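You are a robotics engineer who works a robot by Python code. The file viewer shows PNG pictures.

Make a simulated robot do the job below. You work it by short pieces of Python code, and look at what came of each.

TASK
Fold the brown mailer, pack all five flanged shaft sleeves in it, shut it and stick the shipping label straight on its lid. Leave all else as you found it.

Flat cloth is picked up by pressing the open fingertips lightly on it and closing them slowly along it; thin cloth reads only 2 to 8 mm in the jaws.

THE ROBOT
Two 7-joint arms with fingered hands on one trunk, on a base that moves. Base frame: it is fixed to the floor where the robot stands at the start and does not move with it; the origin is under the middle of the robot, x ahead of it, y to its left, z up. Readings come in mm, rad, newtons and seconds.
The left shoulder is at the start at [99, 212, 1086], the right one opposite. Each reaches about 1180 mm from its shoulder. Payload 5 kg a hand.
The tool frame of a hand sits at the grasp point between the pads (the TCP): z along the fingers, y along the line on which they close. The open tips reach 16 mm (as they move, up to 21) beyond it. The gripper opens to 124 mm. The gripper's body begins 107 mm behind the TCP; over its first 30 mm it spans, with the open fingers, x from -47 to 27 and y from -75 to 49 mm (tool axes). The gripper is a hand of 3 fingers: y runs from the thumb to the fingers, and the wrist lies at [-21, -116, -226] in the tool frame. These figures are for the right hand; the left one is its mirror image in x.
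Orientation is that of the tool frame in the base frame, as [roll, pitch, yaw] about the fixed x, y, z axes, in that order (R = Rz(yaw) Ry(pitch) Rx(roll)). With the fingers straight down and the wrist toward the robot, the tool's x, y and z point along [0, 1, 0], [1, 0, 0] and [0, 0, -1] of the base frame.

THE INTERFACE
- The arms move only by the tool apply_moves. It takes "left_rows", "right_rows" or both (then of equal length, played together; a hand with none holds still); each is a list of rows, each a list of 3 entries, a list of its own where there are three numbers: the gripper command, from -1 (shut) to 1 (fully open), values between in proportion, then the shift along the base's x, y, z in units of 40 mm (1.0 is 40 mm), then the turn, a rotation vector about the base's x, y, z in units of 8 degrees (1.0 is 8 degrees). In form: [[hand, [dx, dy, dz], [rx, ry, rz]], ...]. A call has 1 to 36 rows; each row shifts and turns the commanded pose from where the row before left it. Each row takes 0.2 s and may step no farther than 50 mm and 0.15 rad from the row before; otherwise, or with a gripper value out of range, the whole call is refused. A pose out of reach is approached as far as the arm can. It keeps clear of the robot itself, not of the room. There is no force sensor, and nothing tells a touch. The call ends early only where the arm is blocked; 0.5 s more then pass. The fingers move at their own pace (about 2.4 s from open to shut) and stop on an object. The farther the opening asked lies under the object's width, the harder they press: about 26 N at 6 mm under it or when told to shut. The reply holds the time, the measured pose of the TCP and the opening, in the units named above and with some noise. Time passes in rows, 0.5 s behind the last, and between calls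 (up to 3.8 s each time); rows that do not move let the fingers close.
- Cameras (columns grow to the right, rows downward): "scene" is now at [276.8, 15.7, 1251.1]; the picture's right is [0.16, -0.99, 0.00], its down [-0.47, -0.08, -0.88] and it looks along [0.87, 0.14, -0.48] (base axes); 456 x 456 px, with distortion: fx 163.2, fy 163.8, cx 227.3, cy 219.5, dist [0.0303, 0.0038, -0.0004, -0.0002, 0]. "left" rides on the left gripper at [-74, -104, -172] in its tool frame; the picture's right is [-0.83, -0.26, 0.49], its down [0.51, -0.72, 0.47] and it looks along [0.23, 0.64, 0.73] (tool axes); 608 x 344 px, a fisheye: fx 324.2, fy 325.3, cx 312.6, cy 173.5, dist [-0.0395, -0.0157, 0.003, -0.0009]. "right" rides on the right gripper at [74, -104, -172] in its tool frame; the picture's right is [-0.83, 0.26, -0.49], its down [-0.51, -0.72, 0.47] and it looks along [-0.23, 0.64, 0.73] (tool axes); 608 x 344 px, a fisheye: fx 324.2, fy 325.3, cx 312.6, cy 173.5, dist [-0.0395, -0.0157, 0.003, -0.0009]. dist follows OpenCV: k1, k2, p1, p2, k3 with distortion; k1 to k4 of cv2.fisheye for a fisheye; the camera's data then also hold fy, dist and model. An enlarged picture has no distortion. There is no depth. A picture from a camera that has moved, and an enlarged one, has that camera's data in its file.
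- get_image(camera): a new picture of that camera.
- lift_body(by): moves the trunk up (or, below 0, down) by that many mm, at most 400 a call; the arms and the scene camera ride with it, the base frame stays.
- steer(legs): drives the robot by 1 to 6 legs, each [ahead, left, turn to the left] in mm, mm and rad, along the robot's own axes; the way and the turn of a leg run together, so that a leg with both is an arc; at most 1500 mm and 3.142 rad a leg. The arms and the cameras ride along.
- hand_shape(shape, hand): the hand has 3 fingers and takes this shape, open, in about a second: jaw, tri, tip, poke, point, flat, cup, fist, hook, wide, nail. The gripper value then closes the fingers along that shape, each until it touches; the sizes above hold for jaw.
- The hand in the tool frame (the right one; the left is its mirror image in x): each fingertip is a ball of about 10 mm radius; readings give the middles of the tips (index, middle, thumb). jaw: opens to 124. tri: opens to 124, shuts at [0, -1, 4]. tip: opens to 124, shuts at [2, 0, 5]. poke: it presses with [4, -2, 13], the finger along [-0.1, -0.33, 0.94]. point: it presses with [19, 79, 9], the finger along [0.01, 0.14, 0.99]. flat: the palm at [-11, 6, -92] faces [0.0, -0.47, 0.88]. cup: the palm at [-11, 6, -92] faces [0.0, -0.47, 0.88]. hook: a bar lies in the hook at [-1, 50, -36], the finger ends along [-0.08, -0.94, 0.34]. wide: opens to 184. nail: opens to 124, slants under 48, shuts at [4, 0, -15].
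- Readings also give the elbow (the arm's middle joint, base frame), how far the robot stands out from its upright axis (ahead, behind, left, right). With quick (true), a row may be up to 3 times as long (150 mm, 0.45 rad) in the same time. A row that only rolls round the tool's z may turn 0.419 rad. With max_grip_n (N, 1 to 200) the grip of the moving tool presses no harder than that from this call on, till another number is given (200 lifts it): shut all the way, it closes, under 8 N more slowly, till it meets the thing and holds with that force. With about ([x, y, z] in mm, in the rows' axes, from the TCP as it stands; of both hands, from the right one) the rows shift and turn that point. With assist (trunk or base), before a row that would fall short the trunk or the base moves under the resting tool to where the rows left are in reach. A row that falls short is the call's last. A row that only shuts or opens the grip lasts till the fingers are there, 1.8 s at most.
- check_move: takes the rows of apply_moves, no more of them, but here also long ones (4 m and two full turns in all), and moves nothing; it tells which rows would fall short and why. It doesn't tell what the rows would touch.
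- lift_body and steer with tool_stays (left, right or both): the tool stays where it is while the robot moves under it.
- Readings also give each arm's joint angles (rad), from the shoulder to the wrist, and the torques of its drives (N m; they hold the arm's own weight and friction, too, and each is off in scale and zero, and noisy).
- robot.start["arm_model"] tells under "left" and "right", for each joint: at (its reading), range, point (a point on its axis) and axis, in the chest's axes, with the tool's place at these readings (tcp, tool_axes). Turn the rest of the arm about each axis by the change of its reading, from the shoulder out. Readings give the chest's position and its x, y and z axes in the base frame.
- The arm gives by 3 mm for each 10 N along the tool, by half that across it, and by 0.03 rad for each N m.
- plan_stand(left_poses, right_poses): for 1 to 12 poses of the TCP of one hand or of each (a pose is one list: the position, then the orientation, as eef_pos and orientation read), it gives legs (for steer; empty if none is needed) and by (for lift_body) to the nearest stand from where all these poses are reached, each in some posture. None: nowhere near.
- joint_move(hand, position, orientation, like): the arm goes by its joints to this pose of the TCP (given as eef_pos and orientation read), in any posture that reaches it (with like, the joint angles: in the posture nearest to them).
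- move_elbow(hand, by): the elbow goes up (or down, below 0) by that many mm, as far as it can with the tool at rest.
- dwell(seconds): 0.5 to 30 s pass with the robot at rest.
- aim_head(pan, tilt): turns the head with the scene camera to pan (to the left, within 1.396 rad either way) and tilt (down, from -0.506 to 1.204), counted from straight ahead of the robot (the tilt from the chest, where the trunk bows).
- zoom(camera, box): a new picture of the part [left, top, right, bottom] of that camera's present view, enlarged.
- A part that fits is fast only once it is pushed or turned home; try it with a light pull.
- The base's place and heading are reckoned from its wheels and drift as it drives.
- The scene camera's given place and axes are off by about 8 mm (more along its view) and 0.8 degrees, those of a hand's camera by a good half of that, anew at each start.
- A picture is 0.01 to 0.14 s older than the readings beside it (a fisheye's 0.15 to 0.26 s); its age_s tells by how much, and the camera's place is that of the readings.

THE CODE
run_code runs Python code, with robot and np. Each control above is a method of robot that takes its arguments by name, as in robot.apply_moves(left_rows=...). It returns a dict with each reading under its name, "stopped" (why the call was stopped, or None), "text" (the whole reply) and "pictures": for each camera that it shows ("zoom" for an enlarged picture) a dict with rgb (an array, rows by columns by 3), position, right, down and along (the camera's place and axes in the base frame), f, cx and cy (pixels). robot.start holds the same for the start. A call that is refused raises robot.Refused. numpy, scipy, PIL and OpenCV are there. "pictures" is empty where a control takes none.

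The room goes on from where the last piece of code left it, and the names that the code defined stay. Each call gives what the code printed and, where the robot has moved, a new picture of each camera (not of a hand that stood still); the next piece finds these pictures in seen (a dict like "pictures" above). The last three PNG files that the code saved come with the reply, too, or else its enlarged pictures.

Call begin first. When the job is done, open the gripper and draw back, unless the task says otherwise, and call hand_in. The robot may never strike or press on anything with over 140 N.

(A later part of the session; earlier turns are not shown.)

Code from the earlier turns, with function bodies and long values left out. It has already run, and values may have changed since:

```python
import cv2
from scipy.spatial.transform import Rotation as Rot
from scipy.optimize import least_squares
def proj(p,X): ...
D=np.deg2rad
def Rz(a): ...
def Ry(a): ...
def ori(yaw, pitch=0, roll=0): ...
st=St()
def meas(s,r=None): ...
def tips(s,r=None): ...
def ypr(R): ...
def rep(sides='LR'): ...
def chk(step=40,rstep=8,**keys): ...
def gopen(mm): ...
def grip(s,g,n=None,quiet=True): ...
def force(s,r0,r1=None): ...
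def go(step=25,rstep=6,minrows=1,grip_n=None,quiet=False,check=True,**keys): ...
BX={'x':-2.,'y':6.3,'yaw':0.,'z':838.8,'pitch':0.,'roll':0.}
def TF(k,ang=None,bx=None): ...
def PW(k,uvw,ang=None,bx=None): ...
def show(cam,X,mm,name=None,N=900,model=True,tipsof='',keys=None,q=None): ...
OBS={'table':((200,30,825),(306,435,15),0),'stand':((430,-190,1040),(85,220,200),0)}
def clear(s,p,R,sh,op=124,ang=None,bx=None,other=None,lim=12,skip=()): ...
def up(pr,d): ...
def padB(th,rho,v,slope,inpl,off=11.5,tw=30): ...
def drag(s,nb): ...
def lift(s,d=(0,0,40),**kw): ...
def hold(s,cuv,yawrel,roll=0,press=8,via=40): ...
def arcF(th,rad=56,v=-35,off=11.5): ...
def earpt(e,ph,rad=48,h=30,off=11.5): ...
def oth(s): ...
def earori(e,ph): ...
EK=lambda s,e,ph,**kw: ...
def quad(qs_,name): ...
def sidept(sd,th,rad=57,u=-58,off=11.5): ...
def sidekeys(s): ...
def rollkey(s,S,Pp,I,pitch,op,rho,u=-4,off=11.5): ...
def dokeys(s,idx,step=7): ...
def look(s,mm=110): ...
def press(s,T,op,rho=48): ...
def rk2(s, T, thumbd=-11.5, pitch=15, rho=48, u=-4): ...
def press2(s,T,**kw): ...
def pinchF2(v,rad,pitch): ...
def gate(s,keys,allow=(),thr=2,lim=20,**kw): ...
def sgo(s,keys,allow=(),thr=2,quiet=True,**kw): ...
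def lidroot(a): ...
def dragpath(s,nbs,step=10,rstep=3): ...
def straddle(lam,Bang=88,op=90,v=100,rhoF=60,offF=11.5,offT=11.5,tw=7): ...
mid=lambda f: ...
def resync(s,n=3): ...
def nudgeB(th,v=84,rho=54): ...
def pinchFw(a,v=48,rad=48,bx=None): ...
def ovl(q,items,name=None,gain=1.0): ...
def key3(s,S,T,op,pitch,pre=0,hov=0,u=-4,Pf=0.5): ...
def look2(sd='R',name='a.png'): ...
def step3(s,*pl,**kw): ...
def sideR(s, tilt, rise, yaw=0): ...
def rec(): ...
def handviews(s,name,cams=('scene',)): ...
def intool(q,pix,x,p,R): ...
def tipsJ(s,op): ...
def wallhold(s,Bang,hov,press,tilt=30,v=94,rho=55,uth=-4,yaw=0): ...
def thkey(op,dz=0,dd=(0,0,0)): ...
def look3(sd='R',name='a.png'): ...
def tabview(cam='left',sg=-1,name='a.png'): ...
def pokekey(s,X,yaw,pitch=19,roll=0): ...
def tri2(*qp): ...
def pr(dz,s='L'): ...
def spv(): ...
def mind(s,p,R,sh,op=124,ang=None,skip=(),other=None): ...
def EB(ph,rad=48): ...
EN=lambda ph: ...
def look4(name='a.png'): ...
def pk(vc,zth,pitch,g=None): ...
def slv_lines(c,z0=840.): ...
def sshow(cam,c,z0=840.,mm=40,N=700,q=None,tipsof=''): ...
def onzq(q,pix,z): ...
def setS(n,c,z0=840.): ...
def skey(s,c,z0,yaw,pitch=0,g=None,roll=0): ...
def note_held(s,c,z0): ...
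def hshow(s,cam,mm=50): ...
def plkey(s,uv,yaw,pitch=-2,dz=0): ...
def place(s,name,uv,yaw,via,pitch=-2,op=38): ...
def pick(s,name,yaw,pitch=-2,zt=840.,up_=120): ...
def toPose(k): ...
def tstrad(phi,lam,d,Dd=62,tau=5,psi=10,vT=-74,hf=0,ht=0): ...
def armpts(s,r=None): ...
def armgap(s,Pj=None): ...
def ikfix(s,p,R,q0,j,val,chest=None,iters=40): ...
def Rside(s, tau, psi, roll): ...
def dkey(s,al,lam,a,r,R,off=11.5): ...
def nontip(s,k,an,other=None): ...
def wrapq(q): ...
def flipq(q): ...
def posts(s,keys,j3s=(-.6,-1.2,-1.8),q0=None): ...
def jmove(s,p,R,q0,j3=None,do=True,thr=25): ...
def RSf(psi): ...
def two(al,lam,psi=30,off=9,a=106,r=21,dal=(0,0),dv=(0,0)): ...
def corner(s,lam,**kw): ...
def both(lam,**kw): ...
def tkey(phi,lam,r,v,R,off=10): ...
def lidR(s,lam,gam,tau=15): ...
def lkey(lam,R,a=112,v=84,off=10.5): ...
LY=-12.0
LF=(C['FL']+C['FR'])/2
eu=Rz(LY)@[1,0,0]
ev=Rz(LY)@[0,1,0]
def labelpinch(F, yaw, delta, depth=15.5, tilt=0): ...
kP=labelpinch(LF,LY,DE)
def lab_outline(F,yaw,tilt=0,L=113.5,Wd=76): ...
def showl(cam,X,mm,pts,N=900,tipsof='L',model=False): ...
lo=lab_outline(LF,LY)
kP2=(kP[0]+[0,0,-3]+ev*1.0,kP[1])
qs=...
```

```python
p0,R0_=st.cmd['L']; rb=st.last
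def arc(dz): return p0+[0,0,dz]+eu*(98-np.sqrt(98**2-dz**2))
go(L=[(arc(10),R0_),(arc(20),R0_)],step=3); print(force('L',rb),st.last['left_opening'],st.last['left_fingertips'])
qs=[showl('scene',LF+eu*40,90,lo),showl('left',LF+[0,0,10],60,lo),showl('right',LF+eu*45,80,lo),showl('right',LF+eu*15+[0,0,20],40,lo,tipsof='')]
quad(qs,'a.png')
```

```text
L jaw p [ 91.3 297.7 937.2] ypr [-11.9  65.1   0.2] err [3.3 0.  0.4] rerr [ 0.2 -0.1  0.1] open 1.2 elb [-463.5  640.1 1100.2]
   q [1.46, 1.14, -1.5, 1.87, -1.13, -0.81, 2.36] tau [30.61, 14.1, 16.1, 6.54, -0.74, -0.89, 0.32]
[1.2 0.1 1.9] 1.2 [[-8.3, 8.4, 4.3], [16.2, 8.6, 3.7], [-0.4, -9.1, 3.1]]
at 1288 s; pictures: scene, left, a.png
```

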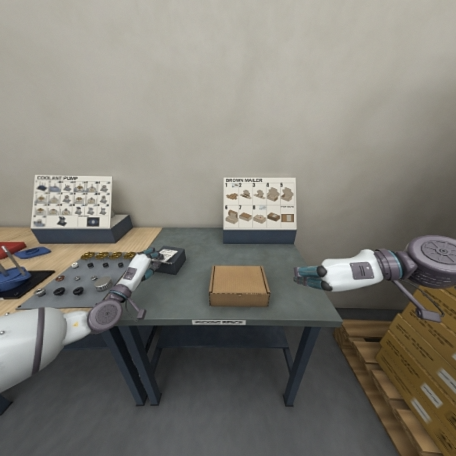

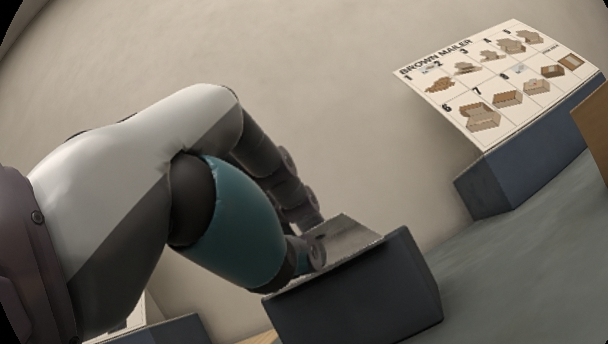

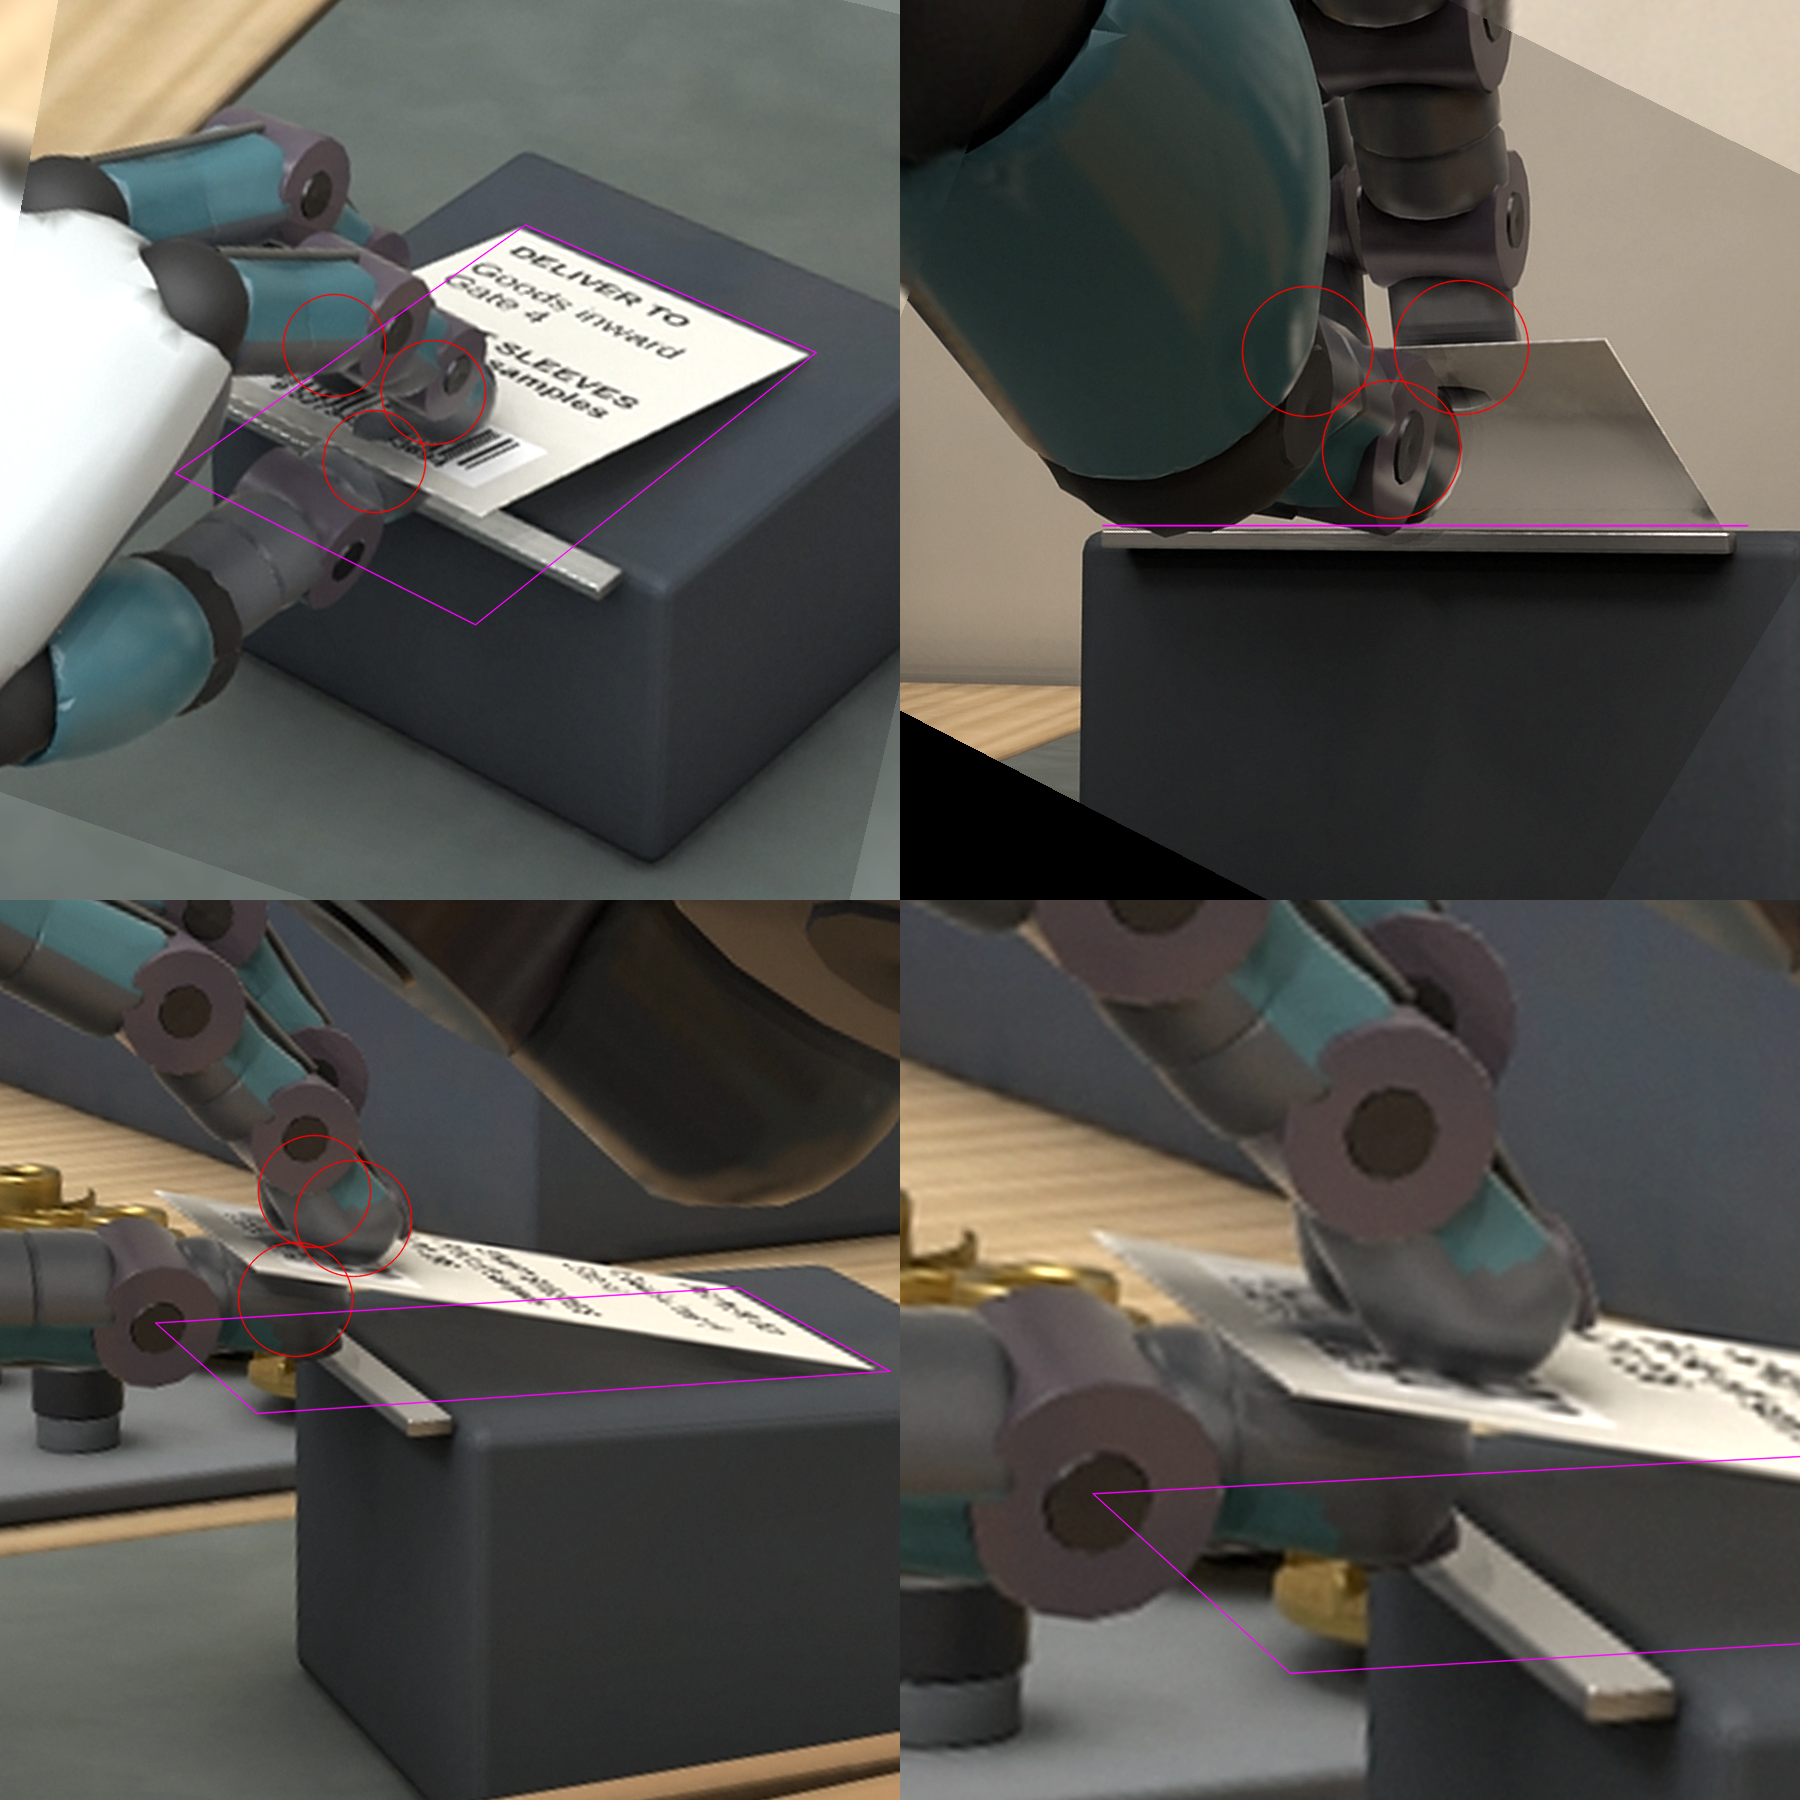

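```python
go(L=[(arc(32),R0_),(arc(42),R0_),(arc(42)+[0,0,15],R0_),(arc(42)+[0,0,45],R0_)],step=5); print(st.last['left_opening'],st.last['left_fingertips'])
pc=meas('L')[0]
qs=[show('scene',pc+eu*40+[0,0,-20],90,N=900,model=False),show('left',pc+eu*40+[0,0,-20],80,N=900,model=False),show('right',pc+eu*40+[0,0,-20],90,N=900,model=False),show('scene',[125,290,900],110,N=900,model=False)]
quad(qs,'a.png')
```

```text
L jaw p [  96.6  294.8 1003.2] ypr [-11.9  65.    0.2] err [ 1.3 -1.3 -0.6] rerr [0.2 0.  0.1] open 2.1 elb [-465.5  642.8 1124.5]
   q [1.53, 1.18, -1.46, 1.94, -0.99, -0.75, 2.25] tau [31.29, 12.65, 15.41, 5.64, -1.01, -0.78, 0.41]
2.1 [[-8.3, 8.4, 4.3], [16.2, 8.6, 3.7], [0.4, -7.8, 2.0]]
at 1292 s; pictures: scene, left, a.png
```

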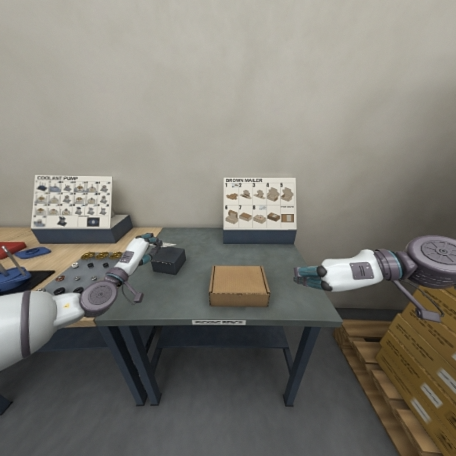

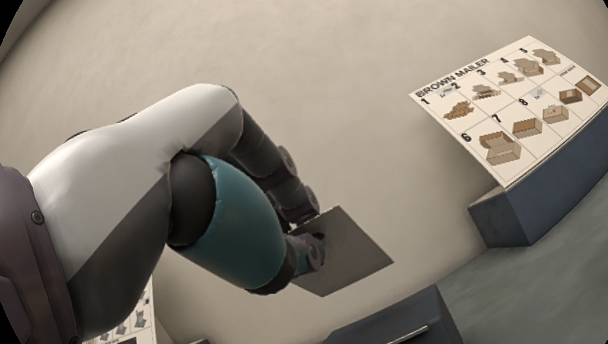

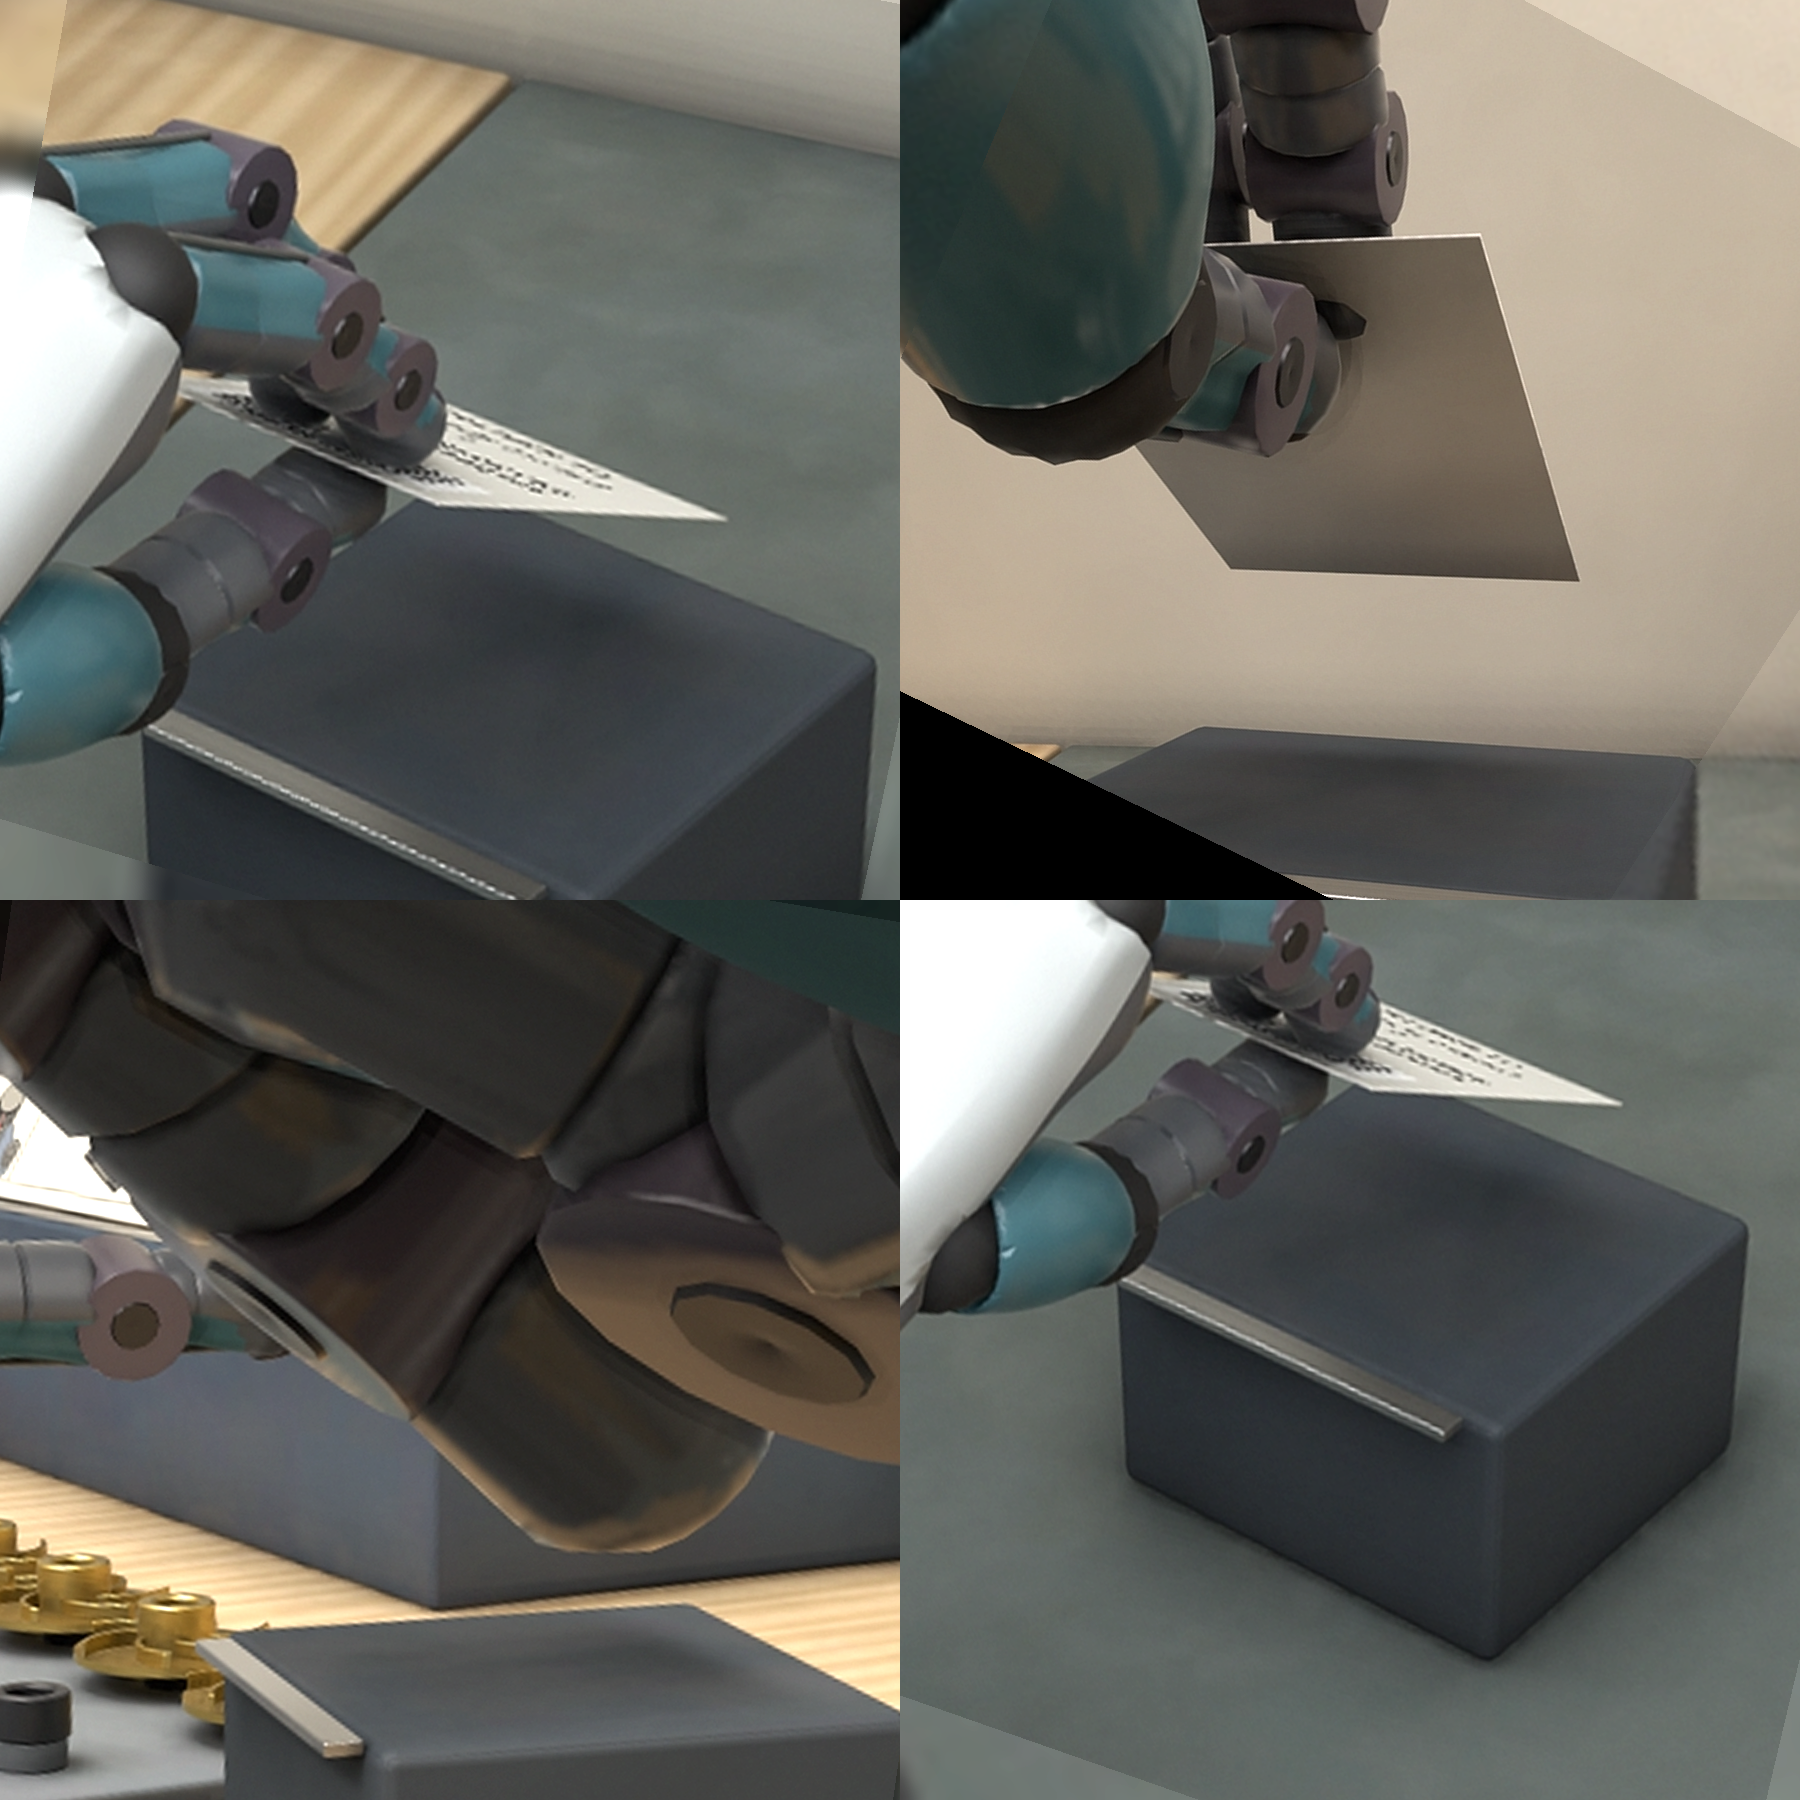

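```python
LC={'FL':(0,38,0),'FR':(0,-38,0),'BR':(113.5,-38,0),'BL':(113.5,38,0)}
def fitlabel(obs,F0,R0l,w=0.02):
    def un(x): return F0+x[:3],Rot.from_rotvec(D(x[3:])).as_matrix()@R0l
    def res(x):
        F,R=un(x); o=[]
        for q,c,pix in obs:
            X=F+R@np.array(LC[c],float); o.append((proj(q,X)[0]-pix)*np.linalg.norm(X-q['position'])/q['f'])
        return np.r_[np.concatenate(o),x*w]
    s=least_squares(res,np.zeros(6)); F,R=un(s.x); e=Rot.from_matrix(R).as_euler('ZYX',degrees=True)
    print('F',np.round(F,1),'yaw,tilt,roll',np.round(e,2),'res',np.round(np.linalg.norm(s.fun[:2*len(obs)].reshape(-1,2),axis=1),1)); return F,R
Fh,Rh=fitlabel([(qs[1],'FR',(580,235)),(qs[1],'BR',(679,581)),(qs[1],'BL',(331,568)),(qs[0],'FR',(437,505)),(qs[0],'BR',(729,520))],pc-eu*13+[0,0,6],Rz(LY)@Ry(24))
pcm,Rcm=st.cmd['L']; LH=(Rcm.T@(Fh-pcm),Rcm.T@Rh); print(np.round(LH[0],1))
Rl,tl=TF('lid'); print('lid top at rear/front of label',PW('lid',(142+11,-19,-2.5)),PW('lid',(142+124,-19,-2.5)))
def place(h,tilt,du=0,dv=0,dyaw=0):
    # hand pose that puts the label's rear edge h above its spot on the lid
    Rl_=Rz(BX['yaw']+dyaw)@Ry(tilt); B=PW('base',(57.5+du,-19+dv,0)); B[2]=ZR+h; F=B-Rl_@[113.5,0,0]
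    R=Rl_@LH[1].T; return F-R@LH[0],R
ZR=916.0
for t_ in (24,20,17): k=place(0,t_); print(t_,np.round(k[0]),ypr(k[1]),clear('L',*k,'jaw',0,lim=40),'|',clear('L',*k,'jaw',20,lim=40))
Kt=[(st.cmd['L'][0]+[-60,-40,25],st.cmd['L'][1]),place(70,24,dv=150),place(50,24),place(0,24),place(0,19)]
chk(L=Kt); posts('L',Kt,j3s=(-1.46,-1.9),q0=st.last['left_joint angles'])
```

```text
F [  85.7  299.8 1012.1] yaw,tilt,roll [-11.6  29.2   0.8] res [1.2 0.8 0.5 1.  1.6]
[  1.6   3.3 -12.7]
lid top at rear/front of label [ 65.9 -63.2 916.6] [-47.  -62.  911.7]
24 [-28. -64. 955.] [-0.7 70.2 -0.7] F/th1:13 lid/th1:19 T/th1:19 | F/th1:5 lid/th1:9 T/th1:10
20 [-31. -64. 948.] [-0.7 74.2 -0.7] F/th1:4 lid/th1:11 T/th1:11 | F/th1:-4 lid/th1:1 T/th1:1
17 [-32. -64. 943.] [-0.8 77.2 -0.7] F/th1:-3 lid/th1:4 T/th1:4 | F/th1:-11 lid/th1:-5 T/th1:-5
every row is in reach
left fingertips at the last pose, as now bent (base frame): [[794.0, -88.0, 953.0], [789.0, -64.0, 954.0], [786.0, -82.0, 938.0]]
  L -1.46 [1.5 1.2 2.1| -0.9 -0.8 2.1] e1134 g151 [1.4 0.8 2.3| -0.9 -1.4 1.6] e1016 g164 [1.3 0.5 2.1| -1.0 -1.5 1.5] e945 g121 [1.3 0.5 2.0| -1.0 -1.5 1.6] e918 g113 [1.2 0.5 2.0| -1.2 -1.4 1.6] e904 g111
  L -1.9 [1.9 1.2 2.1| -0.9 -1.0 2.2] e1188 g151 [1.8 0.8 2.3| -0.8 -1.6 1.8] e1123 g172 [1.8 0.4 2.1| -0.7 -1.8 1.8] e1091 g136 [1.7 0.4 2.0| -0.8 -1.8 1.8] e1051 g106 [1.6 0.4 2.0| -0.9 -1.8 1.8] e1029 g93
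at 1292 s; pictures: scene
```

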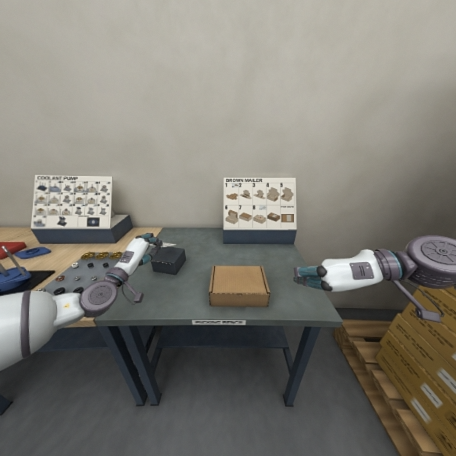

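```python
OBS.pop('label',None); OBS['label']=((160,284,878),(1,1,1),0)
TL=27
Kt=[(st.cmd['L'][0]+[-50,-40,15],st.cmd['L'][1]),place(60,TL,dv=150),place(50,TL),place(25,TL)]
RPn=ori(90+BX['yaw'],19,0); tpn=np.array([3.5,2.,4.5])
KRx=[(np.array([-20,-230,1070.]),ori(90,19,-20)),(np.array([70,-150,1010.])-RPn@tpn,RPn)]
sgo('R',KRx,step=20,quiet=False); print(armgap('R'),st.last['right_fingertips'])
sgo('L',Kt,step=18,rstep=3,quiet=False); print(armgap('L'),st.last['left_opening'])
def labnow(): p,R=st.cmd['L']; return p+R@LH[0],R@LH[1]
def outl_(F,R): return np.array([F+R@np.array(LC[c],float) for c in ('FL','FR','BR','BL','FL')])
lo=outl_(*labnow()); cc=lo[:4].mean(0)
qs=[showl('scene',cc+[0,0,-20],130,lo,tipsof='',N=1000),showl('left',cc,80,lo,tipsof='',N=1000),showl('right',cc,110,lo,tipsof='',N=1000)]
qs.append(show('scene',[5,-43,900],140,N=1000))
quad(qs,'a.png')
```

```text
R 26 close: 
R poke p [  71.7 -152.7 1013.9] ypr [89.7 19.1  0.2] err [-1.7  0.7  0.3] rerr [0.1 0.2 0.3] open 0.0 elb [-301.7 -528.8 1161.6]
   q [1.83, 0.81, -1.3, 1.37, 2.28, -1.18, -1.18] tau [42.88, 5.47, 17.81, 3.46, 1.24, 0.67, 0.13]
(197, 'stand') [[5.2, 1.7, 3.8], [-12.8, -3.8, -55.9], [7.4, -4.3, -49.5]]
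L 45 close: 
L jaw p [-23.  -66.  984.4] ypr [-0.9 67.2 -0.9] err [ 3.  -2.1 -0.2] rerr [-0.2  0.  -0.3] open 0.6 elb [-294.5  399.4  968.2]
   q [1.43, 0.47, -1.55, 2.08, -0.87, -1.57, 1.55] tau [34.98, -0.03, 12.33, 10.43, -1.78, 0.32, 0.27]
(114, 'table') 0.6
at 1300 s; pictures: scene, right, left, a.png
```

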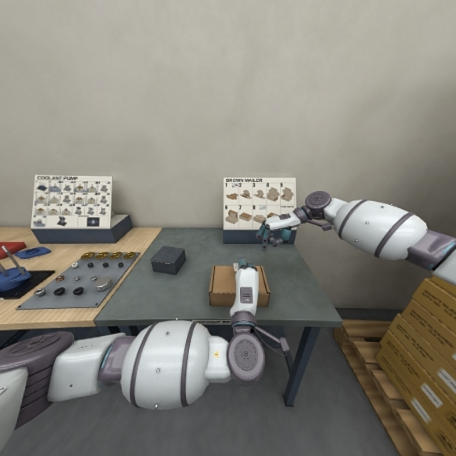

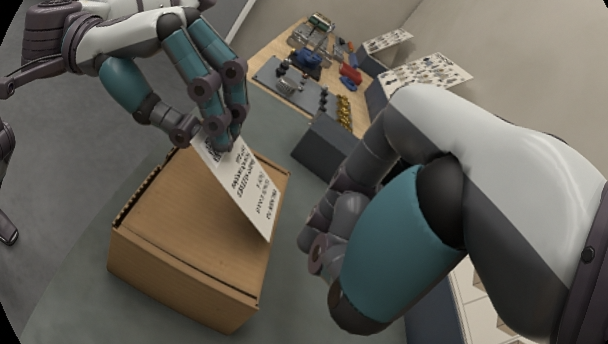

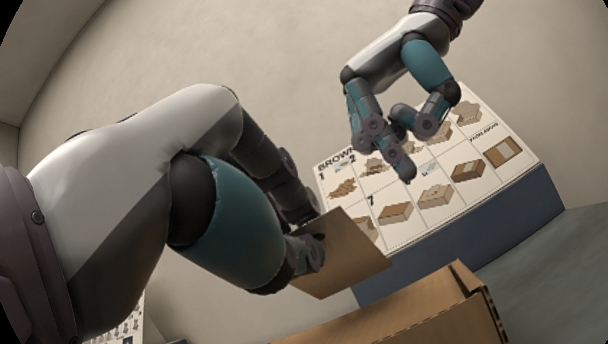

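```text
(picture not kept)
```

```python
sgo('L',[place(12,TL),place(4,TL)],step=5,quiet=False)
lo=outl_(*labnow()); cc=lo[:4].mean(0)
qs=[show('right',PW('base',(20,-10,80)),110,N=900,model=False),show('right',PW('base',(60,-25,75)),55,N=900,model=False),show('scene',PW('base',(20,0,75)),130,N=900,model=False),show('left',cc+[0,0,-10],80,N=900,model=False)]
quad(qs,'a.png')
```

```text
L 3 close: 
L jaw p [-23.9 -63.3 963.2] ypr [-0.8 67.2 -0.7] err [ 2.1  0.6 -0.4] rerr [-0.1  0.  -0.1] open 0.3 elb [-301.6  402.5  961.2]
   q [1.41, 0.47, -1.57, 2.05, -0.9, -1.56, 1.58] tau [34.55, -0.3, 12.89, 10.64, -1.86, 0.4, 0.41]
at 1302 s; pictures: scene, left, a.png
```

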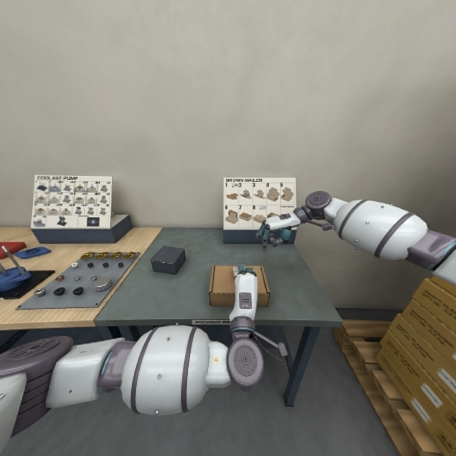

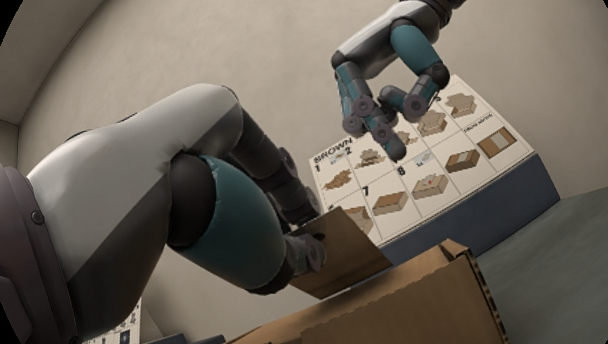

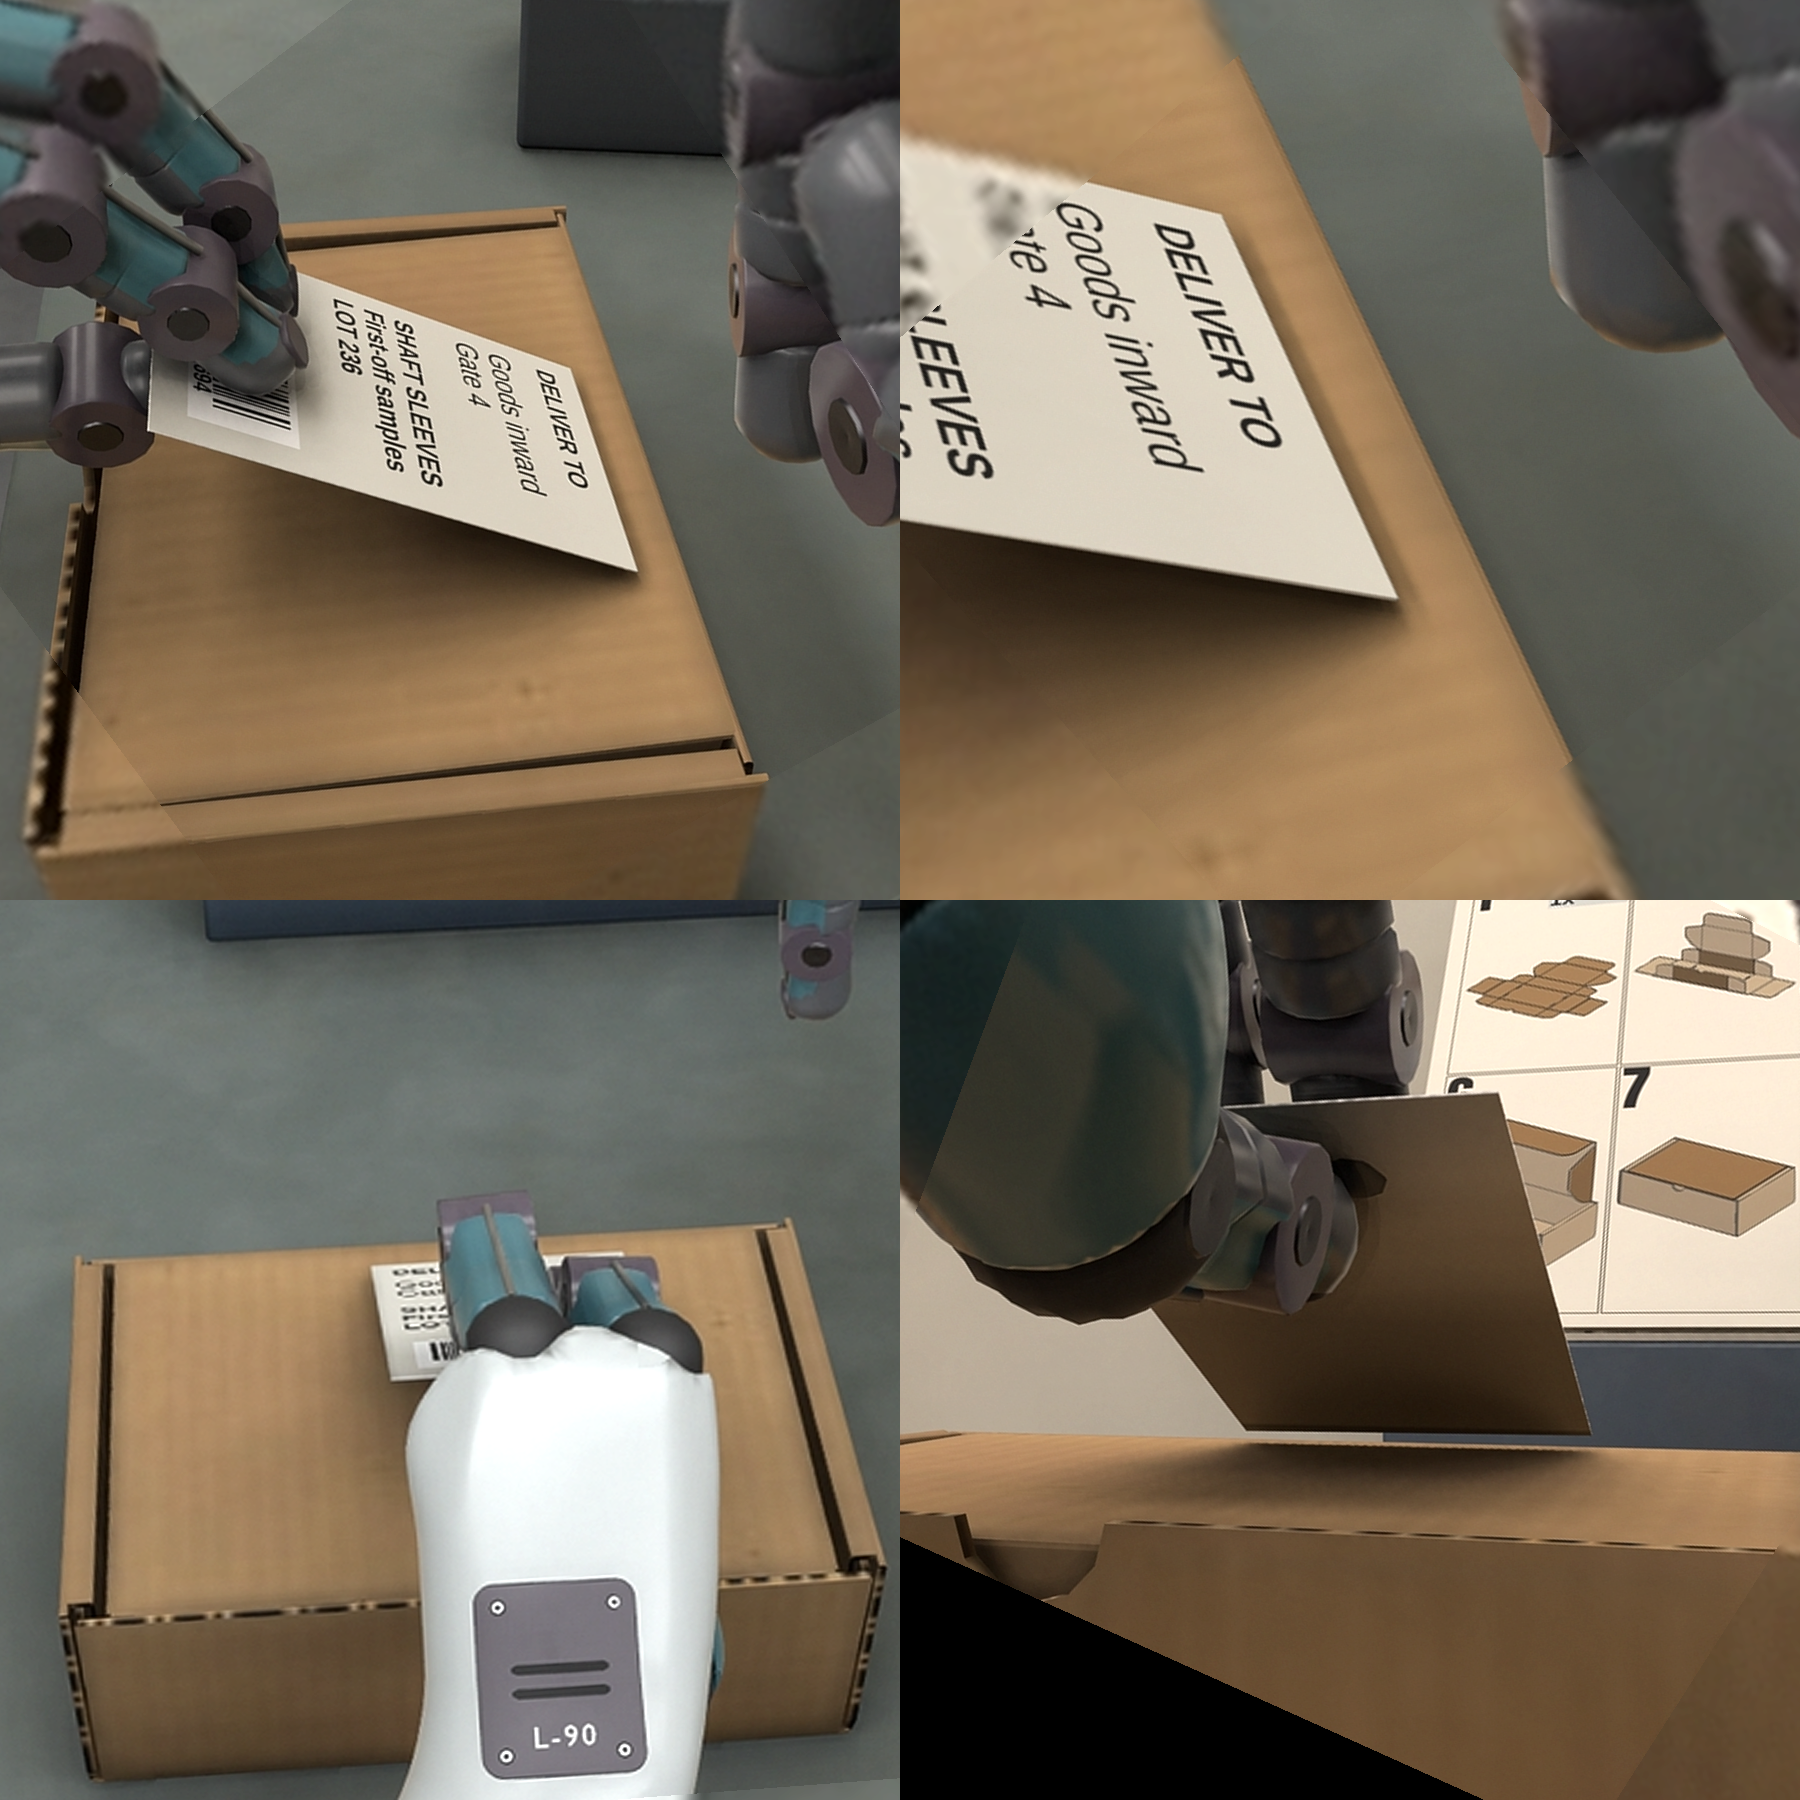

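```python
def tobox(X): R,t=TF('base'); return (np.array(X)-t)@R
for nme,q,zb,pb,pl in (('right',qs[0],917,[(566,209),(768,776)],[(570,368),(637,572)]),('right zoom',qs[1],917,[(338,58),(672,765)],[(322,214),(497,599)]),('scene',qs[2],917,[(77,359),(791,319)],[(370,366),(623,352)])):
    b=[tobox(onzq(q,p_,zb)) for p_ in pb]; l=[tobox(onzq(q,p_,zb+3)) for p_ in pl]
    ab=np.rad2deg(np.arctan2(*(b[0]-b[1])[:2])); al=np.rad2deg(np.arctan2(*(l[0]-l[1])[:2]))
    print(nme,'box',np.round(b,1).tolist(),'label',np.round(l,1).tolist(),'angles',round(ab,2),round(al,2))
F_,R_=fitlabel([(qs[0],'BL',(570,368)),(qs[0],'BR',(637,572)),(qs[0],'FR',(147,428)),(qs[2],'BL',(370,366)),(qs[2],'BR',(623,352)),(qs[2],'FL',(391,481)),(qs[3],'FR',(599,194)),(qs[3],'BR',(691,534)),(qs[3],'BL',(347,530))],*labnow())
print(np.round(tobox(outl_(F_,R_)[:4]),1))
```

```text
right box [[70.1, 104.9, 75.3], [71.2, -108.3, 75.3]] label [[55.6, 20.9, 78.3], [56.9, -54.1, 78.3]] angles -0.31 -0.99
right zoom box [[68.2, 59.7, 75.3], [68.6, -80.5, 75.3]] label [[55.8, 20.8, 78.3], [57.0, -54.0, 78.3]] angles -0.18 -0.89
scene box [[67.2, 108.7, 75.3], [68.7, -108.2, 75.3]] label [[54.0, 21.3, 78.3], [54.4, -54.6, 78.3]] angles -0.42 -0.31
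F [-37.  -60.8 971.2] yaw,tilt,roll [ 0.  27.6 -0.4] res [0.9 1.1 1.5 0.2 0.9 0.5 1.2 0.4 1. ]
[[-44.8  20.3 129.3]
 [-43.7 -55.7 129.8]
 [ 56.9 -54.6  77.2]
 [ 55.8  21.4  76.8]]
at 1302 s; pictures: none, as the robot has not moved
```

```python
adj=dict(du=0.5,dv=-2.5,dyaw=-0.5)
sgo('L',[place(4,25.5,**adj),place(1.2,25,**adj)],step=1.5,rstep=1,quiet=False)
Xp=PW('base',(50.5,-19.5,0)); Xp[2]=930.5
KRx=[(Xp+[8,-30,45]-RPn@tpn,RPn),(Xp+[0,0,20]-RPn@tpn,RPn),(Xp+[0,0,6]-RPn@tpn,RPn)]
sgo('R',KRx,step=10,quiet=False); print(tips('R')[0],Xp)
qs=[show('right',PW('base',(20,-10,80)),90,N=900,model=False),show('left',PW('base',(50,-19,80)),55,N=900,model=False),show('scene',PW('base',(20,0,75)),130,N=900,model=False),show('right',PW('base',(55,-25,78)),45,N=900,model=False)]
quad(qs,'a.png')
```

```text
L 2 close: F/th1:16@1
L jaw p [-25.1 -65.9 958. ] ypr [-1.3 69.  -0.8] err [ 1.9 -0.3  0.4] rerr [-0.1  0.2 -0.1] open 0.2 elb [-301.6  398.5  965.2]
   q [1.41, 0.47, -1.59, 2.03, -0.94, -1.56, 1.61] tau [35.14, -0.72, 12.81, 10.08, -1.87, 0.24, 0.4]
R 13 close: lid/ix2:12@12 B/ix2:19@12
R poke p [ 60.8 -64.6 940.4] ypr [89.6 19.1  0.1] err [-0.4  2.4  0.3] rerr [0.1 0.1 0.2] open 0.0 elb [-283.9 -497.3 1126.1]
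   q [1.76, 0.73, -1.34, 1.42, 2.21, -1.02, -1.15] tau [44.18, 4.88, 19.08, 3.62, 1.06, 0.52, 0.08]
[ 55.6 -61.7 937.4] [ 57.7 -63.6 930.5]
at 1307 s; pictures: scene, right, left, a.png
```

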